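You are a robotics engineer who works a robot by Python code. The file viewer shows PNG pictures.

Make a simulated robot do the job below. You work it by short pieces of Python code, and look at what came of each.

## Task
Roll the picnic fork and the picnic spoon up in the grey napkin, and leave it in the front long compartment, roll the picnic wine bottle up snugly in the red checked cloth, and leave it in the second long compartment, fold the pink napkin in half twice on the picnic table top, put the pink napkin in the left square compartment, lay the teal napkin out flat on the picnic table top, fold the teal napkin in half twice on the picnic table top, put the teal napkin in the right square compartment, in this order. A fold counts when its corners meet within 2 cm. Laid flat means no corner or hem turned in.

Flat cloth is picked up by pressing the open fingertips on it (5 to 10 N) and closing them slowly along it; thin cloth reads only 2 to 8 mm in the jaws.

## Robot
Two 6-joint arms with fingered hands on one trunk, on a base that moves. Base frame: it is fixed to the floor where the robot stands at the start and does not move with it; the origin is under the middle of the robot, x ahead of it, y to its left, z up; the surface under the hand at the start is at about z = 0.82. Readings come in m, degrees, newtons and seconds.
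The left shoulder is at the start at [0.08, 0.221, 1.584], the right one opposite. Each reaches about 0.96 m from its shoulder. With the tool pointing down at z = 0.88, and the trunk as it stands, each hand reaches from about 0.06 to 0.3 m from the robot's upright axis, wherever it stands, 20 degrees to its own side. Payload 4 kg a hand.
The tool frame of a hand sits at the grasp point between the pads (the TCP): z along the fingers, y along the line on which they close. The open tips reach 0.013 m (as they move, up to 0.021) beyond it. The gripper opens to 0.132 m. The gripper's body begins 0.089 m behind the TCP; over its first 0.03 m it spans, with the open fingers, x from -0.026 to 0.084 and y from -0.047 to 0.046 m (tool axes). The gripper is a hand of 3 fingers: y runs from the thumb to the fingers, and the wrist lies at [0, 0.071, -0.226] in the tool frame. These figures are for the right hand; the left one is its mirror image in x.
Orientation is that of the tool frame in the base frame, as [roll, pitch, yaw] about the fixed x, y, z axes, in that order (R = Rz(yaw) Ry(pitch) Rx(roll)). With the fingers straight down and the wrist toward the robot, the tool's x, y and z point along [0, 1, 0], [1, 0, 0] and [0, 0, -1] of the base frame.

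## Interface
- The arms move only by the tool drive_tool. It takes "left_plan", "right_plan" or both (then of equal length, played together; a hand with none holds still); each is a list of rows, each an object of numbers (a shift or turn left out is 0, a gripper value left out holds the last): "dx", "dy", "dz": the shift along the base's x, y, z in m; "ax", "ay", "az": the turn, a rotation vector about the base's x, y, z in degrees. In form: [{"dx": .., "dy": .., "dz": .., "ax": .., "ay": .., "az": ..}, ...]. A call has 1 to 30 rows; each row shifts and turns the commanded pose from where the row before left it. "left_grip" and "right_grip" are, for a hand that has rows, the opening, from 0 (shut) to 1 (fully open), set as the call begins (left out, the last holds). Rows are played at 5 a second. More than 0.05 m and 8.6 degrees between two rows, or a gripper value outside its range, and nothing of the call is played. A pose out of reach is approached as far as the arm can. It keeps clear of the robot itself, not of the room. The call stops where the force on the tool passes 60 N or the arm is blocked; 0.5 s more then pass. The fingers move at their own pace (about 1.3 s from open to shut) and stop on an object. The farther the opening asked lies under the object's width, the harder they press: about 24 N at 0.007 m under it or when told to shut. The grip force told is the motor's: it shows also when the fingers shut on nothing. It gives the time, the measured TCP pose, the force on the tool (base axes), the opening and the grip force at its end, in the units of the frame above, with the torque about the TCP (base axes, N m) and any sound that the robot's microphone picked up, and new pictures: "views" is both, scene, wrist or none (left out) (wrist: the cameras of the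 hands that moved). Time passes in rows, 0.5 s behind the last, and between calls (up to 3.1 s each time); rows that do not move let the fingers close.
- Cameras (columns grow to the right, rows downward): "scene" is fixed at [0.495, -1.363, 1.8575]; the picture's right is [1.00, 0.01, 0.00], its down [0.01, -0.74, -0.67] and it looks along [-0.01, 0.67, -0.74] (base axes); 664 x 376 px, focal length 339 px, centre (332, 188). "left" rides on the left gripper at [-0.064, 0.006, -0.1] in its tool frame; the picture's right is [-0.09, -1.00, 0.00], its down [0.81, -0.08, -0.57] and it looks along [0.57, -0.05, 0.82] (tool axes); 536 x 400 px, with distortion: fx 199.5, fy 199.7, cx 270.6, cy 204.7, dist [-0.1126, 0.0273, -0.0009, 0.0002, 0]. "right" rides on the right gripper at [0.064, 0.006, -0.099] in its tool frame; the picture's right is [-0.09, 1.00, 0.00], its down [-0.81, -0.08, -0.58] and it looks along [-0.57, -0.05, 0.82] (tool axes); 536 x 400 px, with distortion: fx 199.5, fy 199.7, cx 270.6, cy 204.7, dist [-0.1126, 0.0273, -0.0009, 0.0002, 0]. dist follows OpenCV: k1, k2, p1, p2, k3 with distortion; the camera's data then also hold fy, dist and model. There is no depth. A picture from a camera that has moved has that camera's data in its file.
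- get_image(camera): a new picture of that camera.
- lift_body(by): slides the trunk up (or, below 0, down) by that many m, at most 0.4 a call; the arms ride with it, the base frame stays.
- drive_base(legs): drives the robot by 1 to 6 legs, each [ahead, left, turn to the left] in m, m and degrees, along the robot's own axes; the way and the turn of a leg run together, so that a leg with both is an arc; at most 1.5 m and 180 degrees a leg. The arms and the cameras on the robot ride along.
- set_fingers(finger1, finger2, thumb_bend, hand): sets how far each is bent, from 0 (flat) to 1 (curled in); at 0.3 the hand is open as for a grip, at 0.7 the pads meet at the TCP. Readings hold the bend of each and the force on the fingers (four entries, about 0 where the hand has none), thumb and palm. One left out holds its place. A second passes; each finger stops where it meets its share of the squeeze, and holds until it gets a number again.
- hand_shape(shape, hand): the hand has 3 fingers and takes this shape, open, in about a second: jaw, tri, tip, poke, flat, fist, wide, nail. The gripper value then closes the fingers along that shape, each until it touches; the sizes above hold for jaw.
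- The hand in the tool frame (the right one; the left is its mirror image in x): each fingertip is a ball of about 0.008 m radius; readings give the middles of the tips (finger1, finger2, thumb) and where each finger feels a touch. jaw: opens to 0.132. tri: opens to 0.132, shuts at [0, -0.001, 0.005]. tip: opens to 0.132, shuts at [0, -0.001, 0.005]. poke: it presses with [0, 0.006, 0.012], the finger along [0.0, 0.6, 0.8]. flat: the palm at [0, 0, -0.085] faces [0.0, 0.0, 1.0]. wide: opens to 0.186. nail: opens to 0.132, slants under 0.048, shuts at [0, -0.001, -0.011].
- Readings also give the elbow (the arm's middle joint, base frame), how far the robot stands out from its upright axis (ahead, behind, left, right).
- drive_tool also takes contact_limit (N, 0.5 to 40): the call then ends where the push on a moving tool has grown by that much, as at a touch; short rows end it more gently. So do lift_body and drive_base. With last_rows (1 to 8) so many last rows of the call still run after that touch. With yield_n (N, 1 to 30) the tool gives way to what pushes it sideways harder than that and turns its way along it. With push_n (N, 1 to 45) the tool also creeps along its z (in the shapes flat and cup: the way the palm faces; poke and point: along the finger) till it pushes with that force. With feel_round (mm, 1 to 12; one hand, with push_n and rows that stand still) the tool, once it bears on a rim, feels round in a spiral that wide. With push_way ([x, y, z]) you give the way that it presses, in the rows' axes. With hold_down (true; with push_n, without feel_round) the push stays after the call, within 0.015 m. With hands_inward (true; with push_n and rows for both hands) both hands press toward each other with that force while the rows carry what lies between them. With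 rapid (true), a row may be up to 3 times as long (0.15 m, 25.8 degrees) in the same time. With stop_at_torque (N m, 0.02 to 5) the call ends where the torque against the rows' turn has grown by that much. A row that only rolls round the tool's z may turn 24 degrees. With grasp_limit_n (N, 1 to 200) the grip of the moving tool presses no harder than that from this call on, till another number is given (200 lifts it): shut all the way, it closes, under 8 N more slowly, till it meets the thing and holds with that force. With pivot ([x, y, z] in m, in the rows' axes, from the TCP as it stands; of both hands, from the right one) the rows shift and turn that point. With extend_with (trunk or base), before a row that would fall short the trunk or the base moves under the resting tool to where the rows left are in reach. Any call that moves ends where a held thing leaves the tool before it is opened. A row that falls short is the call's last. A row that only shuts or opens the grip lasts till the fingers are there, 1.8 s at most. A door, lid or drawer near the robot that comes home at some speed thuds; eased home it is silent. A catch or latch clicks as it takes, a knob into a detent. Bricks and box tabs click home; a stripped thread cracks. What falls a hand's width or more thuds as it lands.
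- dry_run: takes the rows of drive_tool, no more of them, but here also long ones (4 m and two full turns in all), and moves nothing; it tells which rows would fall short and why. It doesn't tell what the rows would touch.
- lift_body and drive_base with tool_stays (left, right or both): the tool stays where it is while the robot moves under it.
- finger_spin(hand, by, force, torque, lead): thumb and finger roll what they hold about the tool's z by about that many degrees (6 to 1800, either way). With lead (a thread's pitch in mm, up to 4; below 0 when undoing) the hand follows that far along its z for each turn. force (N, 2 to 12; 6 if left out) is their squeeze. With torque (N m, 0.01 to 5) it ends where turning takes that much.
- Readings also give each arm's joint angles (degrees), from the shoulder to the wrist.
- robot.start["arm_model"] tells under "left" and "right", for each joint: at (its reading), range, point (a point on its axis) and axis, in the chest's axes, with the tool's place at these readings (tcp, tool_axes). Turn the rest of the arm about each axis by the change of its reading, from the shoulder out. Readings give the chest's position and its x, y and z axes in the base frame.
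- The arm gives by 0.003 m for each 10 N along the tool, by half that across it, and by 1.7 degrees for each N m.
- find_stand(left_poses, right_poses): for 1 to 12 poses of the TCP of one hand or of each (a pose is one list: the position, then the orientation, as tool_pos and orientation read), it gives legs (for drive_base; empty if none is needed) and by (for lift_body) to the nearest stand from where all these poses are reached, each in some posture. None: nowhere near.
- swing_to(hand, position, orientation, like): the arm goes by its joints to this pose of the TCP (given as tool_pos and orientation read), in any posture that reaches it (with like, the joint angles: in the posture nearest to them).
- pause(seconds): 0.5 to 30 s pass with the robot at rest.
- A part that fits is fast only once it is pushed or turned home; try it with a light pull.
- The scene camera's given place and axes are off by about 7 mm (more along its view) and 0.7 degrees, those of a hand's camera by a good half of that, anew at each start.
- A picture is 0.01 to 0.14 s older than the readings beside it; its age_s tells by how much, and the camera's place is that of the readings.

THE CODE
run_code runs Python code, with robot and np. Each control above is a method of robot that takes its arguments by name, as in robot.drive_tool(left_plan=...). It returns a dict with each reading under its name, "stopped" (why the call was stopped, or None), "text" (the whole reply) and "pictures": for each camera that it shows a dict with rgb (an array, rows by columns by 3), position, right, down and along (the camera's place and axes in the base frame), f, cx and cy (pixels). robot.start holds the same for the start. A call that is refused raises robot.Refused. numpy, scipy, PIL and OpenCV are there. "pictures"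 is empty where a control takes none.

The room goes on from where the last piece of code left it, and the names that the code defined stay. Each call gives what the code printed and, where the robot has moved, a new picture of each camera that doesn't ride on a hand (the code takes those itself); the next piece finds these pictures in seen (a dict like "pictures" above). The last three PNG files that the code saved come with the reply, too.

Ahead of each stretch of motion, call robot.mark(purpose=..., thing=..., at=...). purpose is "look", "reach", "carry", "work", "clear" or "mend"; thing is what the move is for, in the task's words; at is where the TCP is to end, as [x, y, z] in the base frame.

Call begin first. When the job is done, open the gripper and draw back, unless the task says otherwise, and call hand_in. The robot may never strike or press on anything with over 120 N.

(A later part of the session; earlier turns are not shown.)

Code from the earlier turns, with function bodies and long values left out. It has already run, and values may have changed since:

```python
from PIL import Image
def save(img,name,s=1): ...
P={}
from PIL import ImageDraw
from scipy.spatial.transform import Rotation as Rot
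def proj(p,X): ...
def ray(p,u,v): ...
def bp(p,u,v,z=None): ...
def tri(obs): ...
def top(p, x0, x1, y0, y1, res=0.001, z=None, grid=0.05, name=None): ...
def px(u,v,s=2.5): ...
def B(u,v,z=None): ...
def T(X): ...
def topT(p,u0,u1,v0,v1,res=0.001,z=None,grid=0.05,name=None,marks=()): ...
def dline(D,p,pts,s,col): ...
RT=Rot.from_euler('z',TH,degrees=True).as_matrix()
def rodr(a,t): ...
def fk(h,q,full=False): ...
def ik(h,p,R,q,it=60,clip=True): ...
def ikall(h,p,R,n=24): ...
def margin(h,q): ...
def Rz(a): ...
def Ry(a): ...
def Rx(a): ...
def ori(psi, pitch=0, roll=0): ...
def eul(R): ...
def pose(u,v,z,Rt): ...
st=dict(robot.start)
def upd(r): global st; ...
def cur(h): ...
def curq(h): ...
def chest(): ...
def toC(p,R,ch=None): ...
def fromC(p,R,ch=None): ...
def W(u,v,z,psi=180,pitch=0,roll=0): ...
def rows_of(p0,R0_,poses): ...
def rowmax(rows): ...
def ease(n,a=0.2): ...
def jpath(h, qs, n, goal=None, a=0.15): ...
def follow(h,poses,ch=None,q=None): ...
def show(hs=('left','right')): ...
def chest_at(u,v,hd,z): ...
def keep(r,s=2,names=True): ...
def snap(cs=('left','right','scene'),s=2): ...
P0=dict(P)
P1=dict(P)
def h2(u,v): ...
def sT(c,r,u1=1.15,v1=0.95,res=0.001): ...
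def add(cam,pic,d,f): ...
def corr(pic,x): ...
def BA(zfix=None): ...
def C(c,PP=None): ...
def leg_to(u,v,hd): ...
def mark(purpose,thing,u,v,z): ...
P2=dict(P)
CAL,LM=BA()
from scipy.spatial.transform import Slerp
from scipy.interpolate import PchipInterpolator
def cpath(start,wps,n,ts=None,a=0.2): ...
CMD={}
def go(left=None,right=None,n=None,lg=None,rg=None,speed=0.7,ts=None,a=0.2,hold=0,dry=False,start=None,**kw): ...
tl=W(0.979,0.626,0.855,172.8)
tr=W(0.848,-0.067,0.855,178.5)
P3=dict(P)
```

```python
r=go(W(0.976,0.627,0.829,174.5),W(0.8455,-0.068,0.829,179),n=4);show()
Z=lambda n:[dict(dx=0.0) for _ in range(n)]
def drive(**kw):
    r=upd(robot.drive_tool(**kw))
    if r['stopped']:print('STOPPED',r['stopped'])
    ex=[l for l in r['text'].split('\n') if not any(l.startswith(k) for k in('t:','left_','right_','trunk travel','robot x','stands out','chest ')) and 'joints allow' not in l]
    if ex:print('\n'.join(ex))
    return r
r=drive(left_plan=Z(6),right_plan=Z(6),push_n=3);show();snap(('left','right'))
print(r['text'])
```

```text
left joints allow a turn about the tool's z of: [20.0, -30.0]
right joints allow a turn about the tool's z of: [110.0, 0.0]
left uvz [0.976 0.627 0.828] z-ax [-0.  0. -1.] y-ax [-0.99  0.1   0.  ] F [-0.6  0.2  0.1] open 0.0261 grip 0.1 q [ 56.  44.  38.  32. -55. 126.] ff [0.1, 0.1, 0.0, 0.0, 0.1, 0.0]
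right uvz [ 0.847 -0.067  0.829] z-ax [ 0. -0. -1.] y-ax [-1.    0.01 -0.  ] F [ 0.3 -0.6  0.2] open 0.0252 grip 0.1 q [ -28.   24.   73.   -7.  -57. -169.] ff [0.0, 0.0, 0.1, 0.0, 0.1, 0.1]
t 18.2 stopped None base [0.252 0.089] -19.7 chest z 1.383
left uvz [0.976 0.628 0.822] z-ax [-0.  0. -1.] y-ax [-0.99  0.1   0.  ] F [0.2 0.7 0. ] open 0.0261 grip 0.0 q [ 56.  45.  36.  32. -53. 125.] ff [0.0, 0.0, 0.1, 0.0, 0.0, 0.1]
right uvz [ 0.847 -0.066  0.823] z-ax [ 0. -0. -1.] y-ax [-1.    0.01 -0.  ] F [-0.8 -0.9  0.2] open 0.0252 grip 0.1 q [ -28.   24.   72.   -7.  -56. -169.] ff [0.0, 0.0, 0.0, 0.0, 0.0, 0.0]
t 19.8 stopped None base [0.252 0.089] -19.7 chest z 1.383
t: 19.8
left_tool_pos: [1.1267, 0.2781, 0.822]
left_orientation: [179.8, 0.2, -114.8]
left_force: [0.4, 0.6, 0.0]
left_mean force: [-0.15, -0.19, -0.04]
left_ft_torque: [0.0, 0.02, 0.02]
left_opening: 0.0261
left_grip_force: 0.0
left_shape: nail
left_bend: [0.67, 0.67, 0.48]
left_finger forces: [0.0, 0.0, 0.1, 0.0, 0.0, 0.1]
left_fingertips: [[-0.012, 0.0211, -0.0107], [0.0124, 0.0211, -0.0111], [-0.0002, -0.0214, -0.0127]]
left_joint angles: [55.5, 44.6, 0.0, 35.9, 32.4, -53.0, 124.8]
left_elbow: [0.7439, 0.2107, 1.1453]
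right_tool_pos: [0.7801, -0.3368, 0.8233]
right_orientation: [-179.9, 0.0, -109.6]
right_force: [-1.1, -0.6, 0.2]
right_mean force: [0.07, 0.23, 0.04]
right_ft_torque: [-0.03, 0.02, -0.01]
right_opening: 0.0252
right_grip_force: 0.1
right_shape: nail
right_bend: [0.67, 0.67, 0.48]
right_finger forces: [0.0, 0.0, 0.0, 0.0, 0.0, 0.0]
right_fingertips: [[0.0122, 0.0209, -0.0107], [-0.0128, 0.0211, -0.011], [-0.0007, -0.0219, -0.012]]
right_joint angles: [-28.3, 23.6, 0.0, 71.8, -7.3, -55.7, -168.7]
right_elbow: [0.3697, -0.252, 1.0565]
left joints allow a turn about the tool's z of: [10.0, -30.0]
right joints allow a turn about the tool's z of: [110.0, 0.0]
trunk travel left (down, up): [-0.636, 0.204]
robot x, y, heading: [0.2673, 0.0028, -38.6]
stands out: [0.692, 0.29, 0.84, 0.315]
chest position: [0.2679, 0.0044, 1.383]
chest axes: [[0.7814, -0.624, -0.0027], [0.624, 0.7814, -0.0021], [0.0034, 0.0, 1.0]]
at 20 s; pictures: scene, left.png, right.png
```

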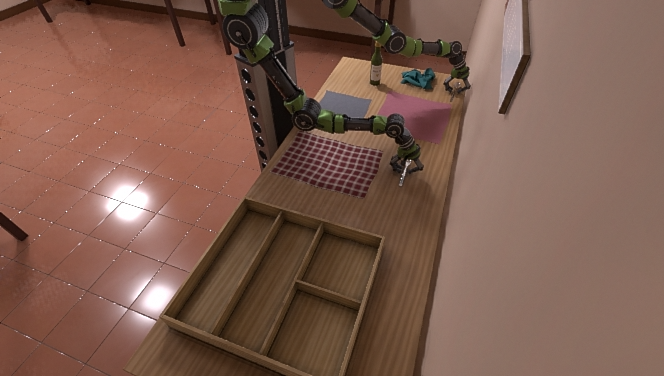

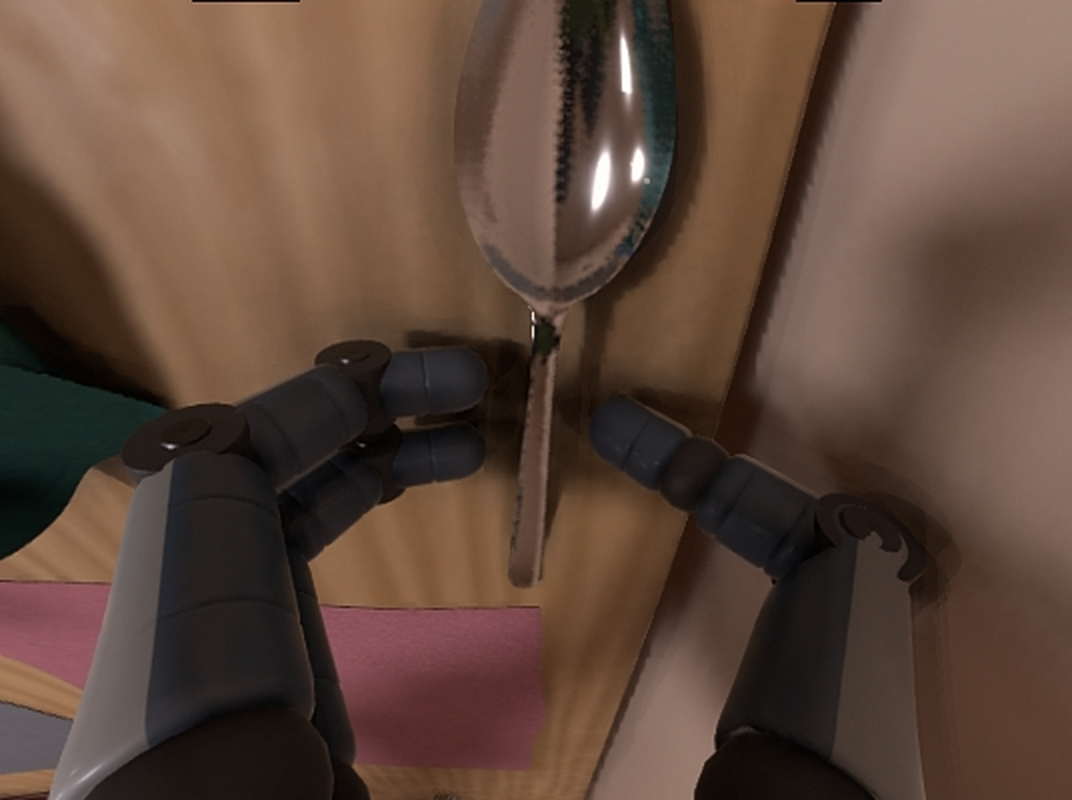

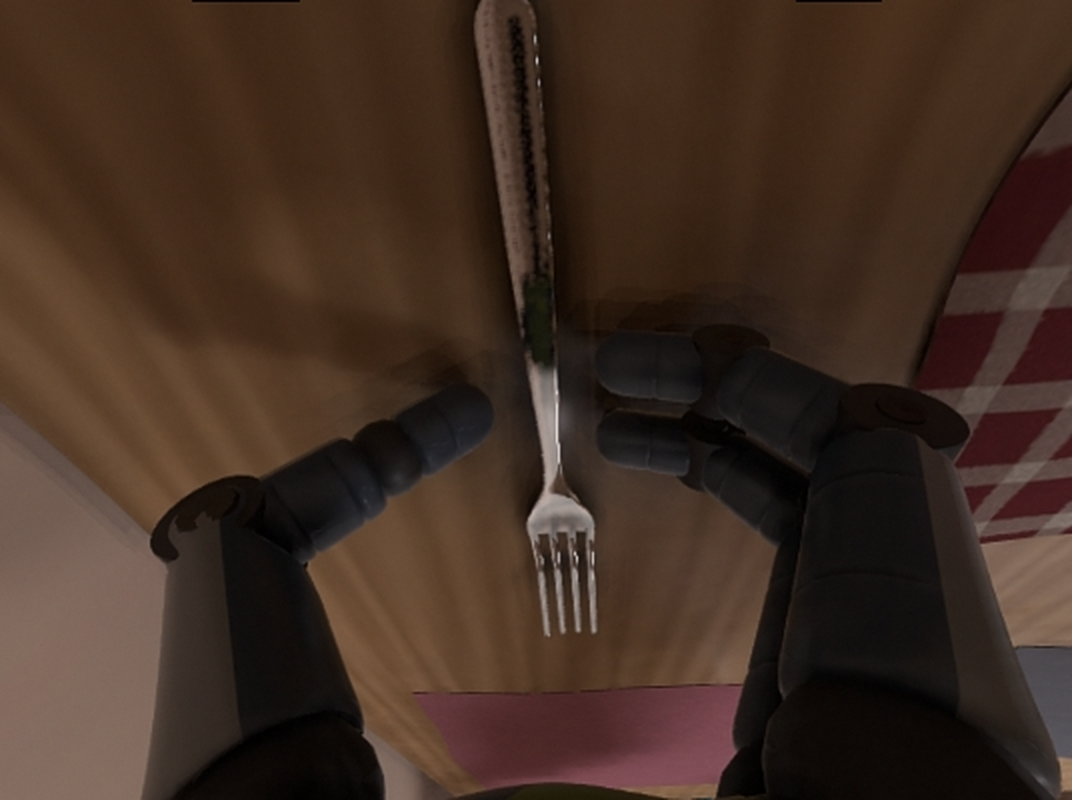

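```python
P4=dict(P)
r=drive(left_plan=Z(6),right_plan=Z(6),push_n=3);show();print(st['left_mean force'],st['right_mean force'])
```

```text
left uvz [0.977 0.628 0.818] z-ax [ 0. -0. -1.] y-ax [-0.99  0.1  -0.  ] F [-1.  -0.4  4.2] open 0.0264 grip 0.0 q [ 56.  45.  34.  33. -52. 124.] ff [0.0, 0.0, 0.0, 0.0, 2.8, 0.0]
right uvz [ 0.847 -0.067  0.818] z-ax [ 0.01 -0.   -1.  ] y-ax [-1.    0.01 -0.01] F [-0.4  0.3  4. ] open 0.0259 grip 0.0 q [ -28.   24.   71.   -7.  -55. -168.] ff [0.0, 0.0, 0.1, 0.0, 3.2, 0.0]
t 21.6 stopped None base [0.252 0.089] -19.7 chest z 1.3836
[-0.34, -0.85, 1.9] [0.1, -0.03, 1.66]
at 22 s; pictures: scene
```

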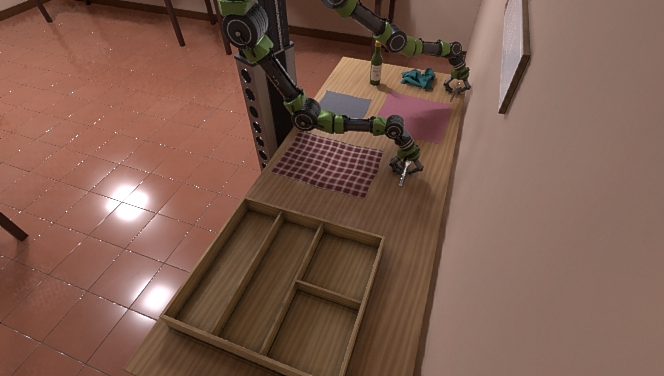

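```python
r=drive(left_plan=Z(4),right_plan=Z(4),left_grip=0,right_grip=0,grasp_limit_n=5,push_n=3);show()
mark('carry','picnic fork and picnic spoon',0.847,-0.067,0.86)
up=[dict(dz=0.005)]+[dict(dz=0.008)]*4
r=drive(left_plan=up,right_plan=up);show();snap(('left','right'))
print(st['left_fingertips'],st['right_fingertips'])
```

```text
left uvz [0.976 0.629 0.816] z-ax [-0. -0. -1.] y-ax [-0.99  0.1   0.  ] F [-0.4 -1.3  1.9] open 0.0 grip 4.8 q [ 56.  46.  33.  33. -51. 123.] ff [0.1, 1.5, 0.0, 0.0, 3.2, 0.0]
right uvz [ 0.847 -0.068  0.817] z-ax [ 0. -0. -1.] y-ax [-1.    0.02 -0.  ] F [-0.6 -0.4  3.3] open 0.0048 grip 4.9 q [ -28.   24.   71.   -7.  -55. -169.] ff [2.9, 2.6, 0.0, 0.1, 7.2, 0.0]
t 24.8 stopped None base [0.252 0.089] -19.7 chest z 1.3836
STOPPED stopped in row 5 (right hand): the held thing left the tool; the commanded pose is now the measured one
stopped in row 5 (right hand): the held thing left the tool; the commanded pose is now the measured one
left uvz [0.974 0.629 0.835] z-ax [-0.  0. -1.] y-ax [-0.99  0.1   0.  ] F [-0.4 -0.  -0.9] open 0.0 grip 5.7 q [ 56.  43.  41.  31. -56. 127.] ff [0.0, 0.0, 0.1, 0.1, 0.1, 0.0]
right uvz [ 0.847 -0.066  0.836] z-ax [ 0.  0. -1.] y-ax [-1.    0.01 -0.  ] F [ 0.9 -0.2 -0.2] open 0.0 grip 4.5 q [ -28.   24.   74.   -7.  -58. -169.] ff [0.0, 0.0, 0.1, 0.0, 0.1, 0.0]
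t 26.2 stopped stopped in row 5 (right hand): the held thing left the tool; the commanded pose is now the measured one base [0.252 0.089] -19.7 chest z 1.3839
[[-0.012, 0.0047, -0.0114], [0.0117, 0.0039, -0.0107], [0.0005, -0.0062, -0.0137]] [[0.0116, 0.0058, -0.0115], [-0.0121, 0.0046, -0.0107], [-0.0004, -0.0061, -0.0115]]
at 26 s; pictures: scene, left.png, right.png
```

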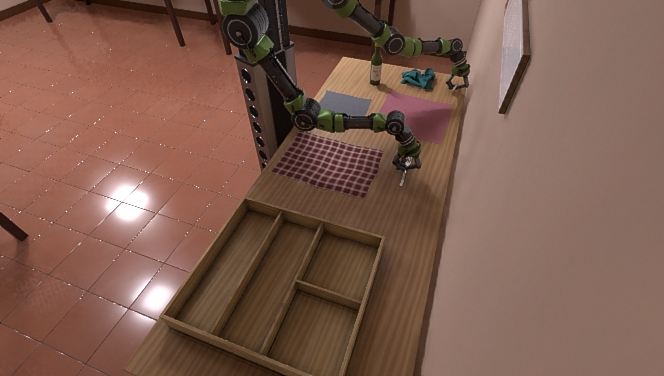

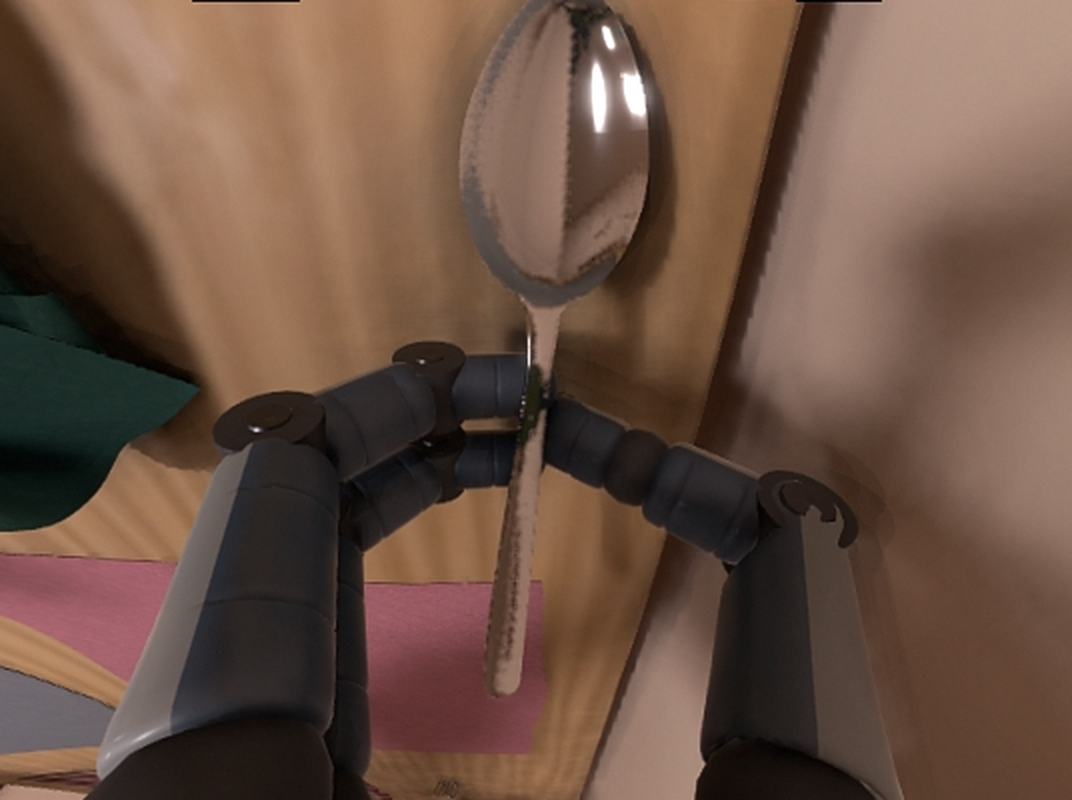

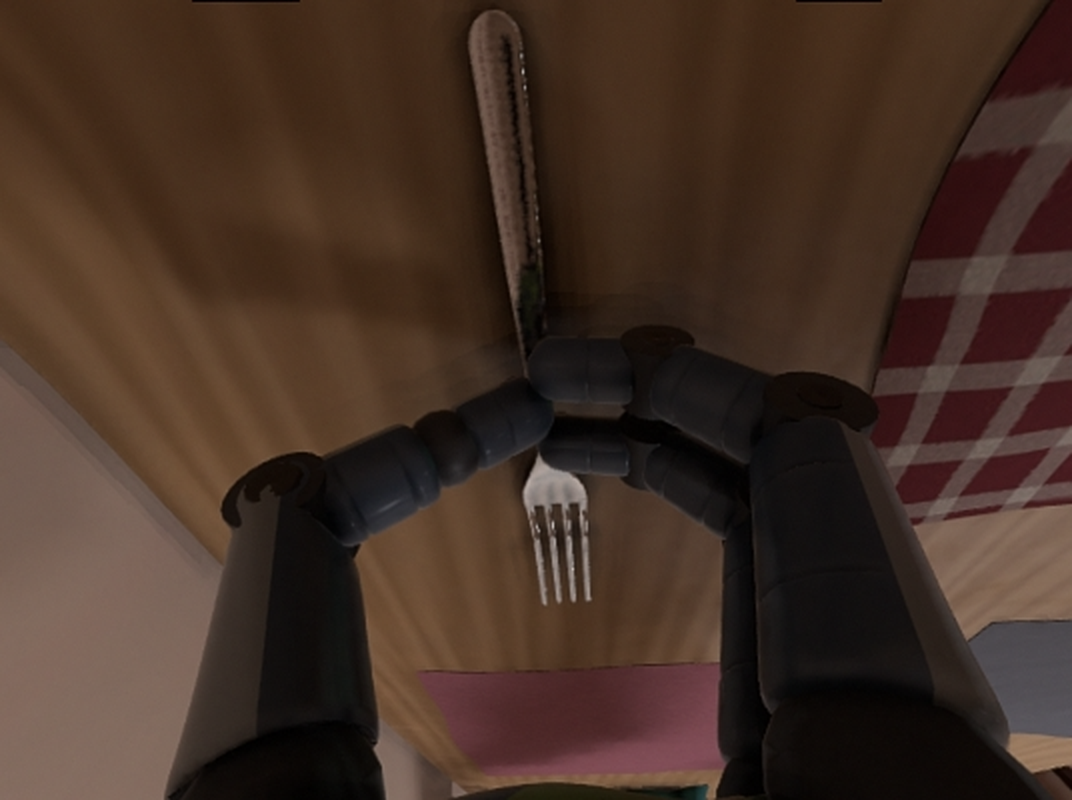

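```python
P5=dict(P)
ZT=0.821
ims=[topT(C('left',PP),0.95,1.01,0.51,0.74,res=0.0002,grid=None) for PP in(P2,P3,P4)]
I=Image.fromarray(np.vstack(ims));D=ImageDraw.Draw(I,'RGBA')
for k in range(3):
    for u in np.arange(0.96,1.01,0.01):r_=k*ims[0].shape[0]+(1.01-u)/0.0002;D.line([(0,r_),(1150,r_)],fill=(255,255,255,70));D.text((2,r_),'%.2f'%u)
for v in np.arange(0.52,0.74,0.02):c_=(0.74-v)/0.0002;D.line([(c_,0),(c_,900)],fill=(255,255,255,70));D.text((c_,2),'%.2f'%v)
I.save('a.png')
ims=[topT(C('right',PP),0.82,0.88,-0.17,0.07,res=0.0002,grid=None) for PP in(P0,P2,P4,P5)]
I=Image.fromarray(np.clip(np.vstack(ims)*1.6,0,255).astype(np.uint8));D=ImageDraw.Draw(I,'RGBA')
for k in range(4):
    for u in np.arange(0.83,0.88,0.01):r_=k*ims[0].shape[0]+(0.88-u)/0.0002;D.line([(0,r_),(1200,r_)],fill=(255,255,255,70));D.text((2,r_),'%.2f'%u)
for v in np.arange(-0.16,0.07,0.02):c_=(0.07-v)/0.0002;D.line([(c_,0),(c_,1200)],fill=(255,255,255,70));D.text((c_,2),'%.2f'%v)
I.save('b.png')
for PP in(P2,P3,P4):print(T(C('left',PP)['position']))
for PP in(P0,P2,P4,P5):print(T(C('right',PP)['position']))
```

```text
[0.871 0.671 1.059]
[0.982 0.689 0.953]
[0.978 0.694 0.919]
[ 0.665 -0.053  1.086]
[ 0.782 -0.13   1.054]
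[ 0.841 -0.128  0.922]
[ 0.84  -0.128  0.937]
at 26 s; pictures: a.png, b.png
```

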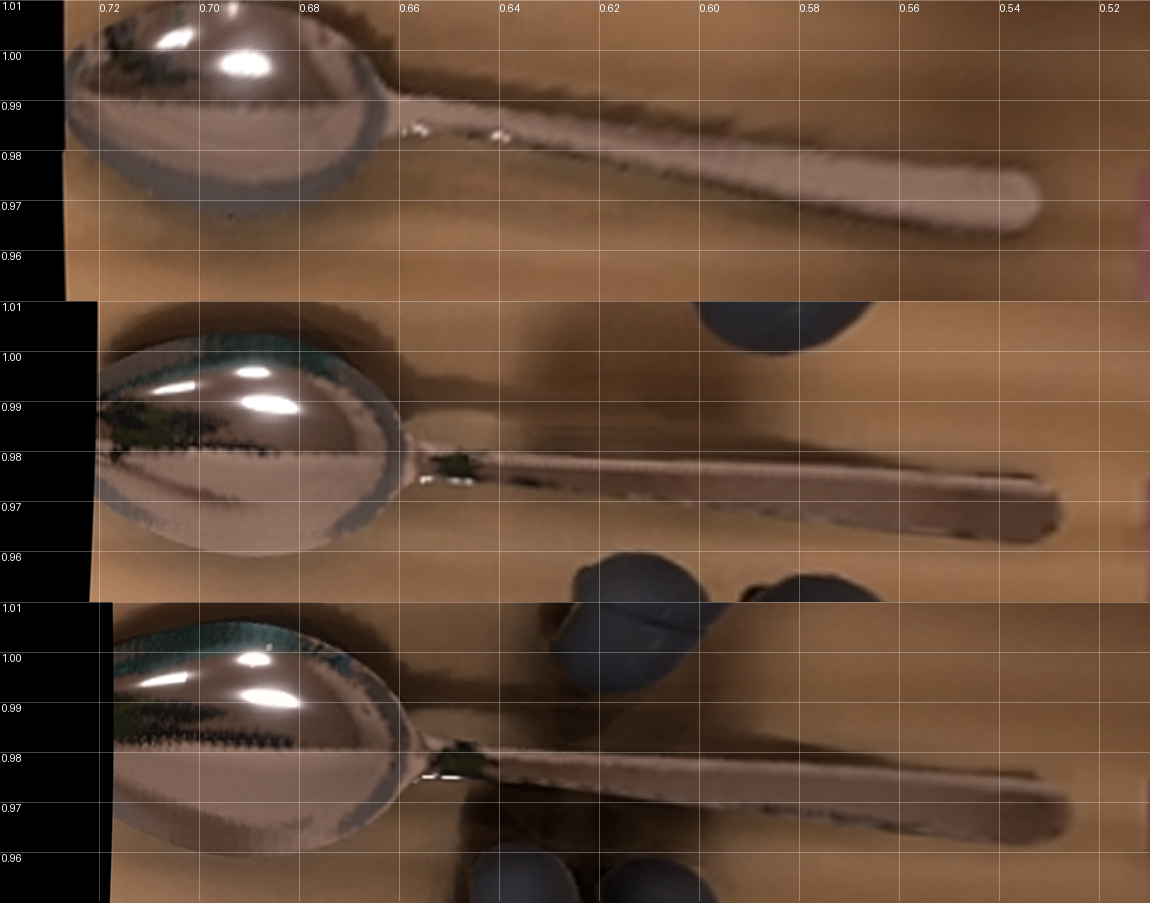

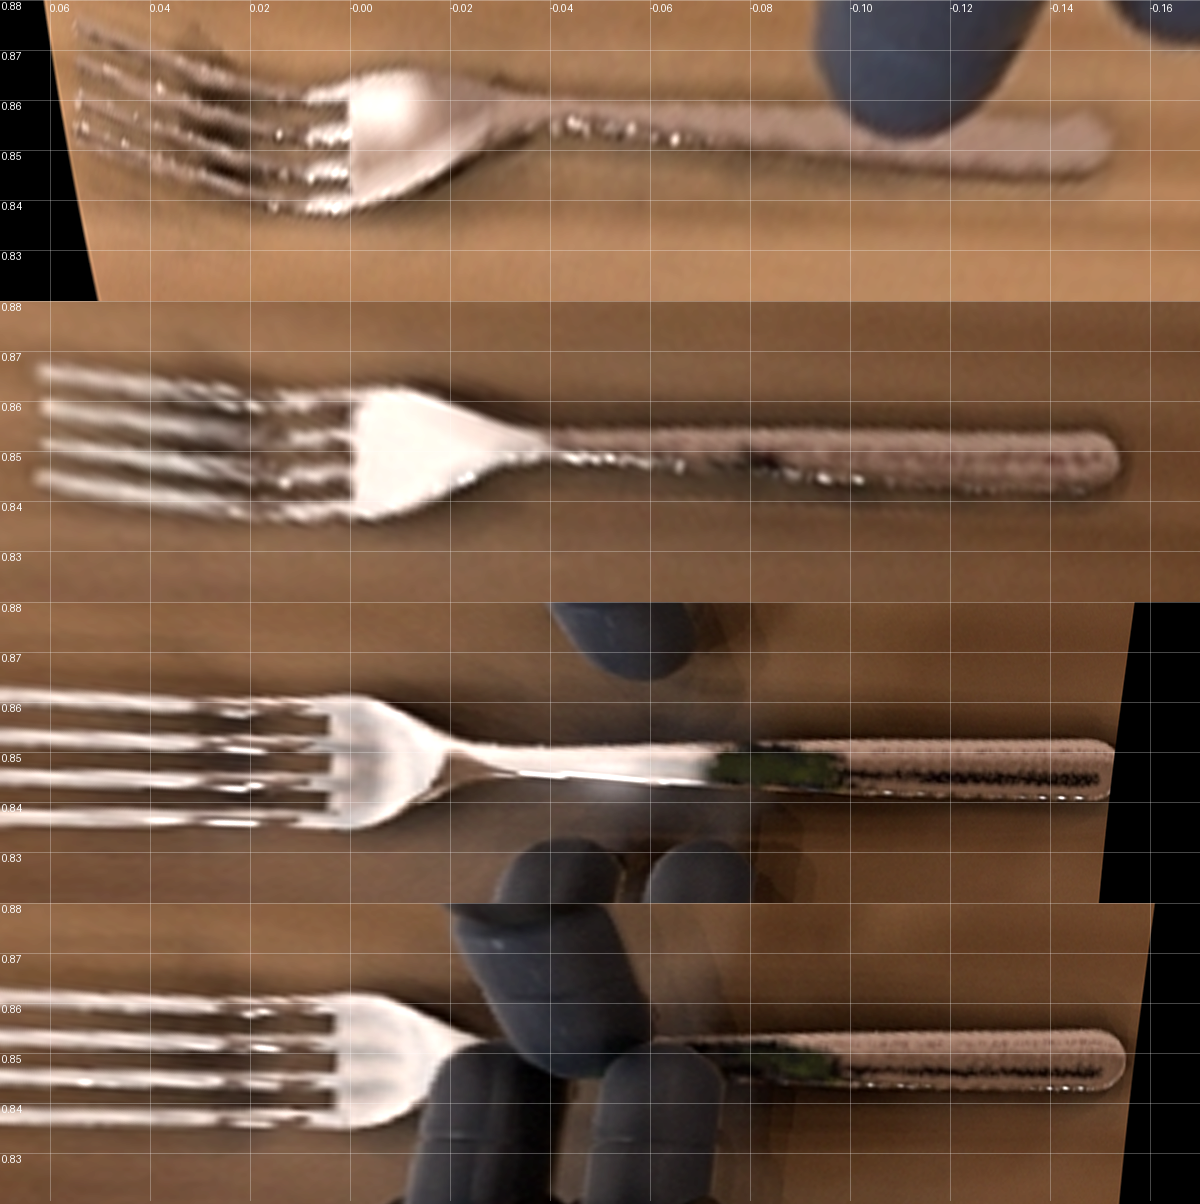

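```python
for uv in [(765,352),(900,245),(1060,120)]:print(T(bp(C('left',P1),*h2(*uv),0)))
save(P1['left']['rgb'][20:200,340:536],'a.png',5)
for uv in [(832,5),(728,440),(640,700)]:print(T(bp(C('left',P4),*h2(*uv))))
```

```text
[1.136 0.831 0.   ]
[1.146 1.346 0.   ]
[1.14  1.745 0.   ]
[1.033 0.717 0.821]
[1.038 0.612 0.821]
[1.044 0.372 0.821]
at 26 s; pictures: a.png
```

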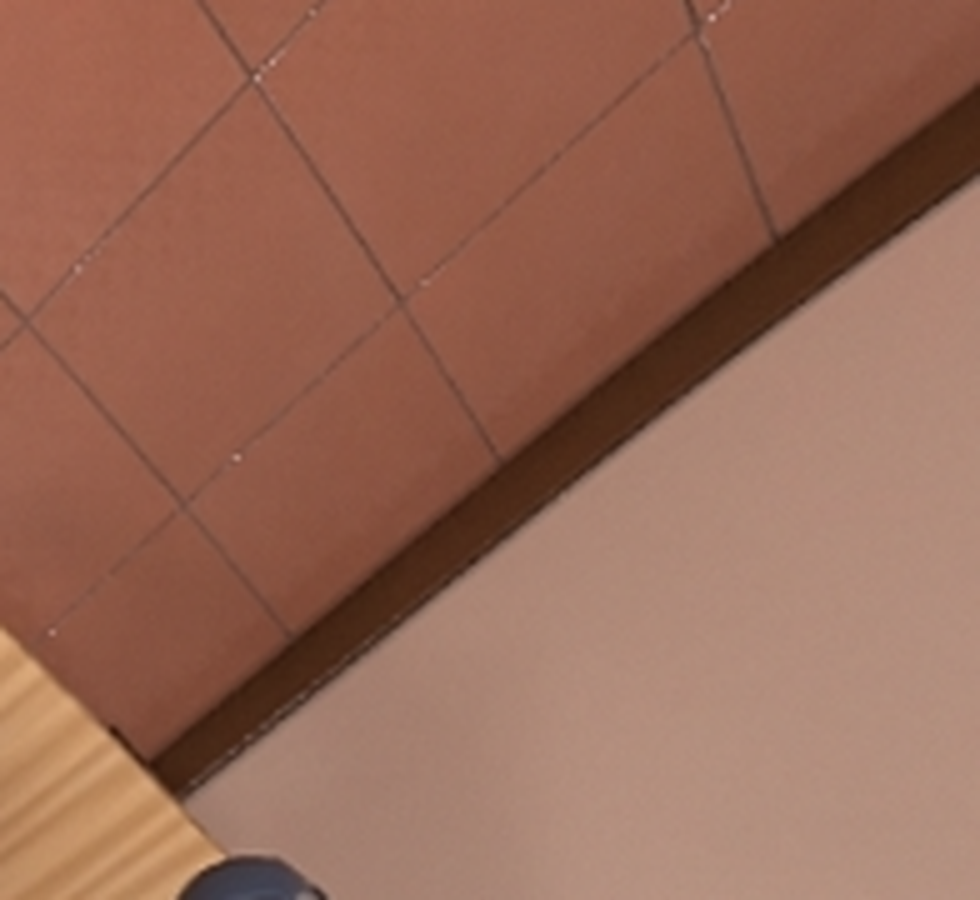

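```python
for uv in [(150,763),(500,463),(780,238),(970,92)]:print(T(bp(C('left',P1),340+(uv[0]+.5)/5-.5,20+(uv[1]+.5)/5-.5,0)))
```

```text
[1.04  0.786 0.   ]
[1.036 1.328 0.   ]
[1.042 1.635 0.   ]
[1.043 1.769 0.   ]
at 26 s; pictures: none, as the robot has not moved
```

```python
import builtins
def ex_print(r):
    if r['stopped']:print('STOPPED',r['stopped'])
    ex=[l for l in r['text'].split('\n') if not any(l.startswith(k) for k in('t:','left_','right_','trunk travel','robot x','stands out','chest ')) and 'joints allow' not in l]
    if ex:print('\n'.join(ex))
def go(left=None,right=None,n=None,lg=None,rg=None,speed=0.7,ts=None,a=0.2,hold=0,dry=False,start=None,**kw):
    wp={h:w for h,w in(('left',left),('right',right)) if w is not None}
    wp={h:(w if isinstance(w,list) else [w]) for h,w in wp.items()}
    S0={h:(start or {}).get(h) or cur(h) for h in wp}
    def mk(n):return {h:cpath(S0[h],w,n,ts,a) for h,w in wp.items()}
    if n is None:
        for n in range(2,31-hold):
            m=[rowmax(rows_of(*S0[h],p)) for h,p in mk(n).items()]
            if max(x[0] for x in m)<=0.0495*speed and max(x[1] for x in m)<=8.5*min(1,speed+0.2):break
    ps=mk(n);args={};bad=False
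    for h,p in ps.items():
        args[h+'_plan']=rows_of(*S0[h],p+[p[-1]]*hold)
        Q,e=follow(h,p);bad|=e>0.006
        if dry or e>0.002 or min(margin(h,q) for q in Q)<1.5:print(h,'n',n,'ik err',round(e,4),'margin',round(min(margin(h,q) for q in Q),1),'maxdq',np.abs(np.diff(np.r_[[curq(h)],Q],axis=0)).max().round(1),'end',Q[-1].round())
    if dry:
        print('\n'.join(l for l in robot.dry_run(**args)['text'].split('\n') if 'fingertips' not in l));return ps
    if bad:raise RuntimeError('not in reach by my model')
    if lg is not None:args['left_grip']=float(lg)
    if rg is not None:args['right_grip']=float(rg)
    r=upd(robot.drive_tool(**args,**kw))
    for h,p in ps.items():CMD[h]=p[-1]
    ex_print(r)
    return r
mark('mend','picnic fork and picnic spoon',0.847,-0.048,0.84)
go(W(0.976,0.629,0.824,174.5),W(0.847,-0.05,0.862,179),n=4,lg=0.2,rg=0.2)
go([W(0.976,0.629,0.848,174.5),W(0.955,0.635,0.865,174.5)],n=5)
upd(robot.hand_shape(shape='jaw',hand='left'));upd(robot.hand_shape(shape='jaw',hand='right'))
show();snap(('left','right'));P6=dict(P)
print(T(bp(C('left'),*h2(530,256),0.837)))
```

```text
left uvz [0.955 0.634 0.865] z-ax [ 0.  0. -1.] y-ax [-1.    0.09 -0.  ] F [-0.5 -1.   0.2] open 0.1311 grip 0.1 q [ 57.  38.  55.  29. -64. 131.] ff [0.0, 0.0, 0.0, 0.1, 0.1, 0.0]
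right uvz [ 0.846 -0.051  0.863] z-ax [ 0.  0. -1.] y-ax [-1.    0.01 -0.  ] F [ 1.1  0.4 -0.3] open 0.1302 grip 0.0 q [ -30.   24.   78.   -8.  -62. -168.] ff [0.1, 0.1, 0.0, 0.0, 0.0, 0.0]
t 31.5 stopped None base [0.252 0.089] -19.7 chest z 1.3839
[0.952 0.667 0.837]
at 32 s; pictures: scene, left.png, right.png
```

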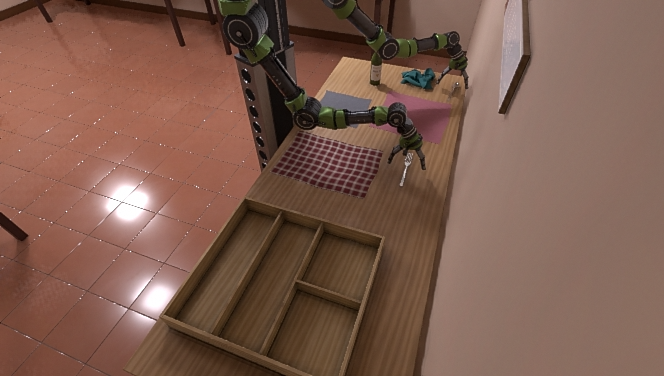

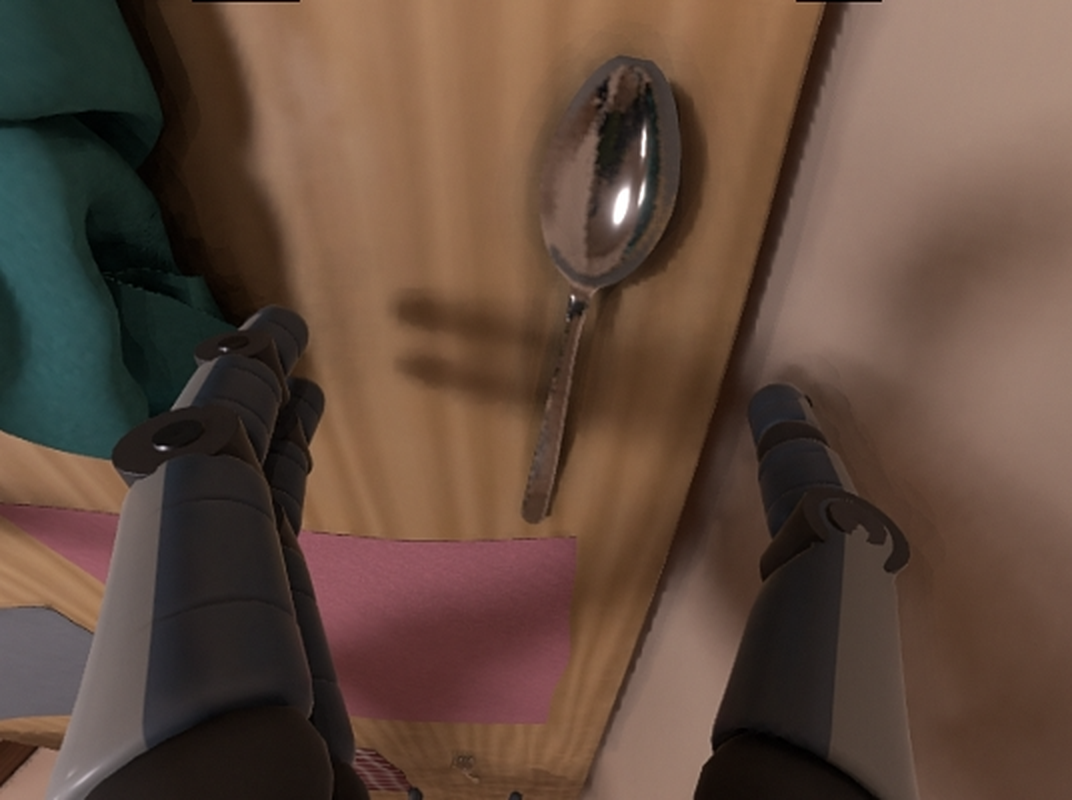

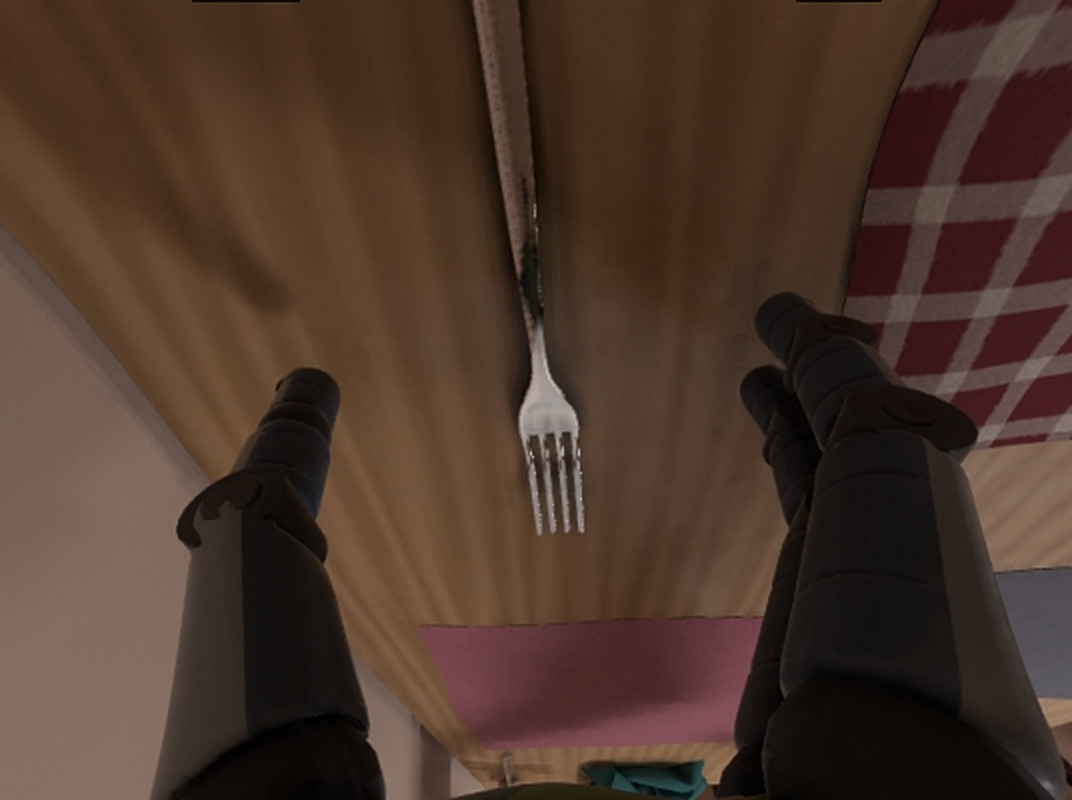

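```python
n_=T(bp(C('left'),*h2(580,295),0.837));e_=T(bp(C('left'),*h2(533,522),0.824));print(n_,e_)
f1=T(bp(C('right'),*h2(539,355),0.831));f2=T(bp(C('right'),*h2(497,5),0.825));print(f1,f2)
ds=(e_-n_)/np.linalg.norm(e_-n_);gs=n_+0.021*ds;psl=180+np.degrees(np.arctan2(-ds[0],ds[1]))-180
psl=180-np.degrees(np.arctan(ds[0]/ds[1]));print(gs,psl)
gf=f1+(f2-f1)/np.linalg.norm(f2-f1)*0.012;print(gf)
go([W(gs[0]-0.008,gs[1],0.864,psl),W(gs[0],gs[1],0.858,psl),W(gs[0],gs[1],0.841,psl)],[W(gf[0],gf[1],0.861,179),W(gf[0],gf[1],0.856,179),W(gf[0],gf[1],0.841,179)],n=10,ts=[0,0.45,0.7,1],lg=0.15,rg=0.14)
show();snap(('left','right'));print(st['left_fingertips'],st['right_fingertips'],st['left_bend'])
```

```text
[0.968 0.655 0.837] [0.951 0.527 0.824]
[ 0.848 -0.044  0.831] [ 0.848 -0.145  0.825]
[0.965 0.634 0.835] 172.42733279141163
[ 0.848 -0.056  0.83 ]
left uvz [0.964 0.633 0.842] z-ax [-0.  0. -1.] y-ax [-0.99  0.14  0.  ] F [-0.5 -0.1  0.7] open 0.0202 grip 0.0 q [ 57.  42.  44.  32. -59. 125.] ff [0.0, 0.1, 0.0, 0.1, 0.0, 0.0]
right uvz [ 0.848 -0.057  0.84 ] z-ax [ 0. -0. -1.] y-ax [-1.    0.02 -0.  ] F [ 0.3 -0.4 -0.2] open 0.0204 grip 2.3 q [ -29.   24.   74.   -8.  -59. -167.] ff [0.0, 0.1, 0.1, 0.0, 0.0, 0.0]
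t 34.1 stopped None base [0.252 0.089] -19.7 chest z 1.3839
[[-0.0115, 0.0185, 0.0055], [0.0119, 0.0179, 0.0051], [-0.0004, -0.0192, 0.0041]] [[0.0118, 0.0165, 0.0053], [-0.0115, 0.0169, 0.0049], [0.0002, -0.0173, 0.003]] [0.64, 0.64, 0.64]
at 34 s; pictures: scene, left.png, right.png
```

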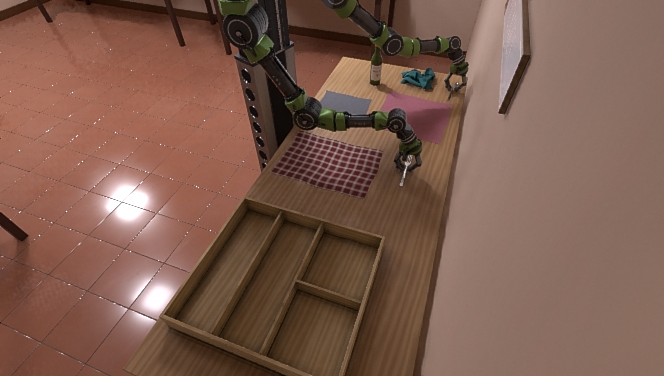

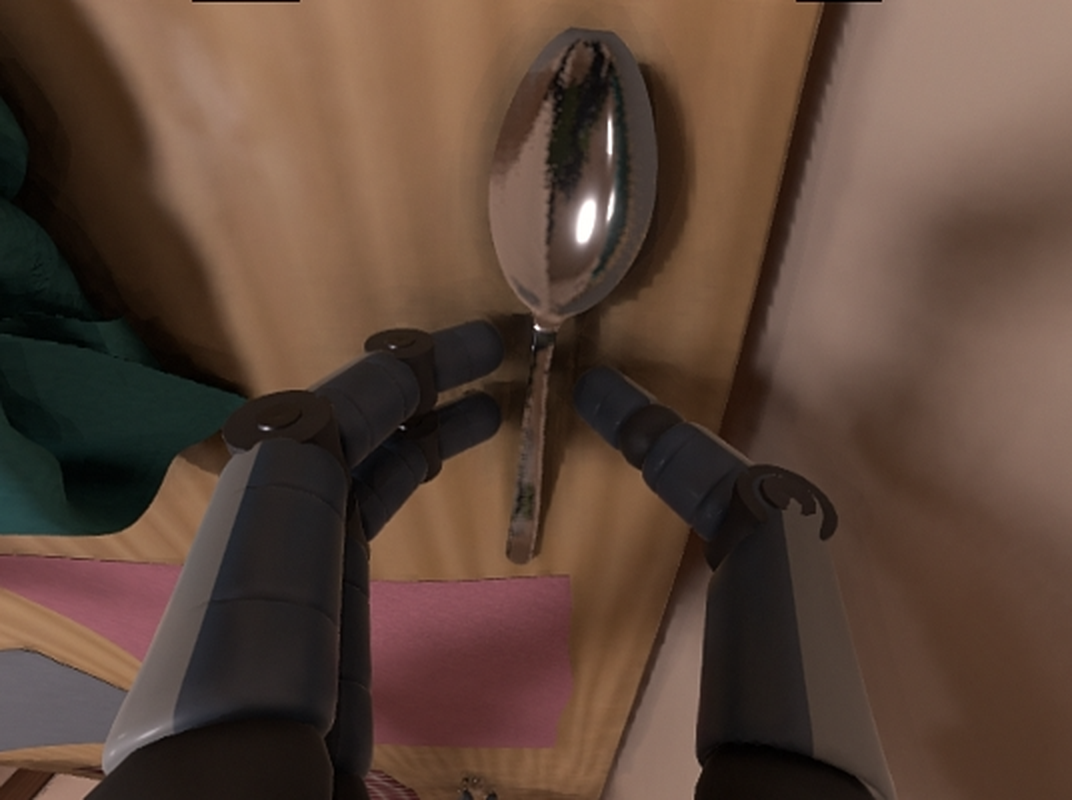

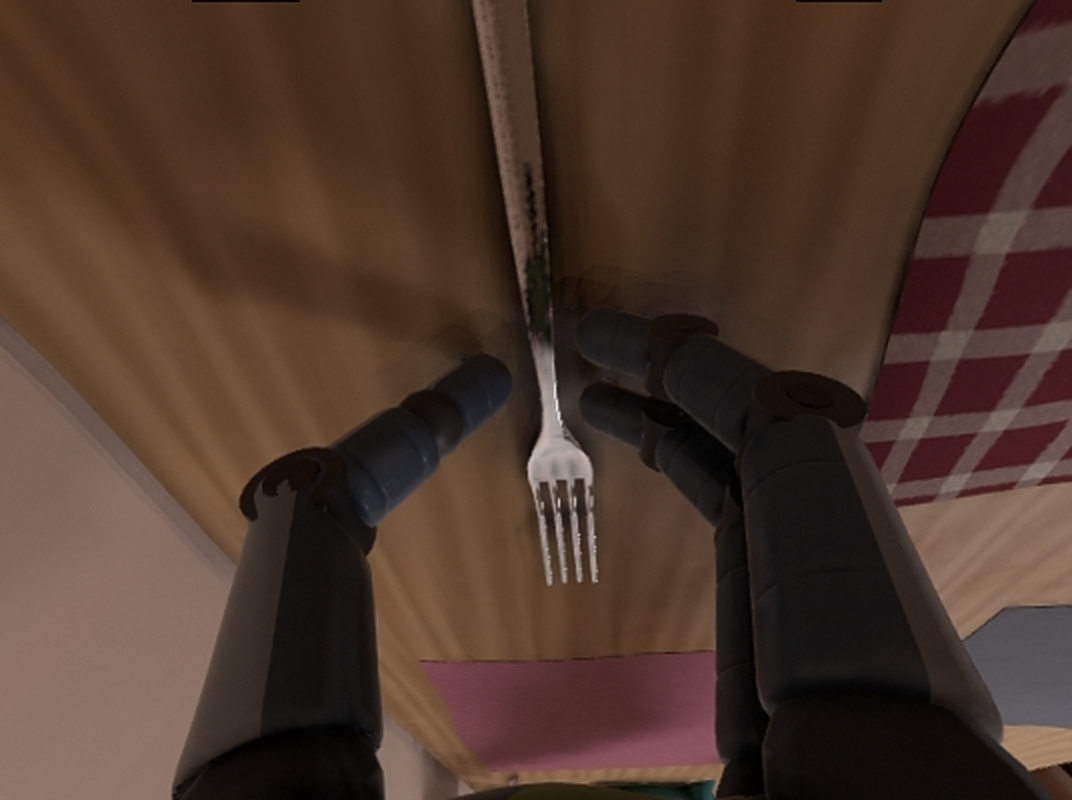

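```python
go(W(0.9645,0.635,0.8392,psl),W(0.848,-0.051,0.8335,179),n=3);show()
r=drive(left_plan=Z(3),right_plan=Z(3),left_grip=0,right_grip=0,grasp_limit_n=9);show()
mark('carry','picnic fork and picnic spoon',0.847,-0.051,0.86)
up=[dict(dz=0.004)]+[dict(dz=0.007)]*4
r=drive(left_plan=up,right_plan=up);show();snap(('left','right'))
print(st['left_fingertips'],st['right_fingertips'])
```

```text
left uvz [0.965 0.636 0.84 ] z-ax [-0.  0. -1.] y-ax [-0.99  0.14  0.  ] F [ 0.1  0.6 -0.4] open 0.0202 grip 0.0 q [ 57.  43.  42.  32. -59. 124.] ff [0.1, 0.0, 0.0, 0.1, 0.0, 0.0]
right uvz [ 0.849 -0.05   0.835] z-ax [-0. -0. -1.] y-ax [-1.    0.02  0.  ] F [-1.2 -0.2  1.7] open 0.0172 grip 0.1 q [ -30.   24.   72.   -9.  -58. -166.] ff [0.0, 1.1, 0.0, 0.0, 0.7, 0.1]
t 35.4 stopped None base [0.252 0.089] -19.7 chest z 1.3852
left uvz [0.965 0.635 0.839] z-ax [-0.  0. -1.] y-ax [-0.99  0.14  0.  ] F [0.8 0.6 0.1] open 0.0026 grip 9.1 q [ 57.  43.  42.  32. -59. 124.] ff [2.6, 3.0, 0.0, 0.1, 5.3, 0.0]
right uvz [ 0.85  -0.05   0.835] z-ax [-0. -0. -1.] y-ax [-1.    0.02  0.  ] F [ 0.4 -0.5  1.8] open 0.0047 grip 9.6 q [ -30.   24.   72.   -9.  -58. -166.] ff [6.0, 4.2, 0.0, 0.0, 8.9, 0.0]
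t 37.2 stopped None base [0.252 0.089] -19.7 chest z 1.3851
left uvz [0.966 0.637 0.87 ] z-ax [-0.  0. -1.] y-ax [-0.99  0.14  0.  ] F [ 1.   0.5 -1. ] open 0.0025 grip 9.2 q [ 57.  42.  50.  30. -64. 128.] ff [2.5, 2.9, 0.1, 0.0, 5.0, 0.0]
right uvz [ 0.849 -0.05   0.867] z-ax [-0. -0. -1.] y-ax [-1.    0.02  0.  ] F [ 0.8 -0.8 -0.3] open 0.0046 grip 9.1 q [ -30.   25.   77.   -8.  -63. -167.] ff [4.7, 4.2, 0.0, 0.0, 8.7, 0.0]
t 39.0 stopped None base [0.252 0.089] -19.7 chest z 1.3851
[[-0.0121, 0.0058, 0.0037], [0.012, 0.0067, 0.0038], [-0.0002, -0.0067, 0.0019]] [[0.0121, 0.009, 0.0046], [-0.0117, 0.009, 0.0049], [0.0001, -0.0107, 0.003]]
at 39 s; pictures: scene, left.png, right.png
```

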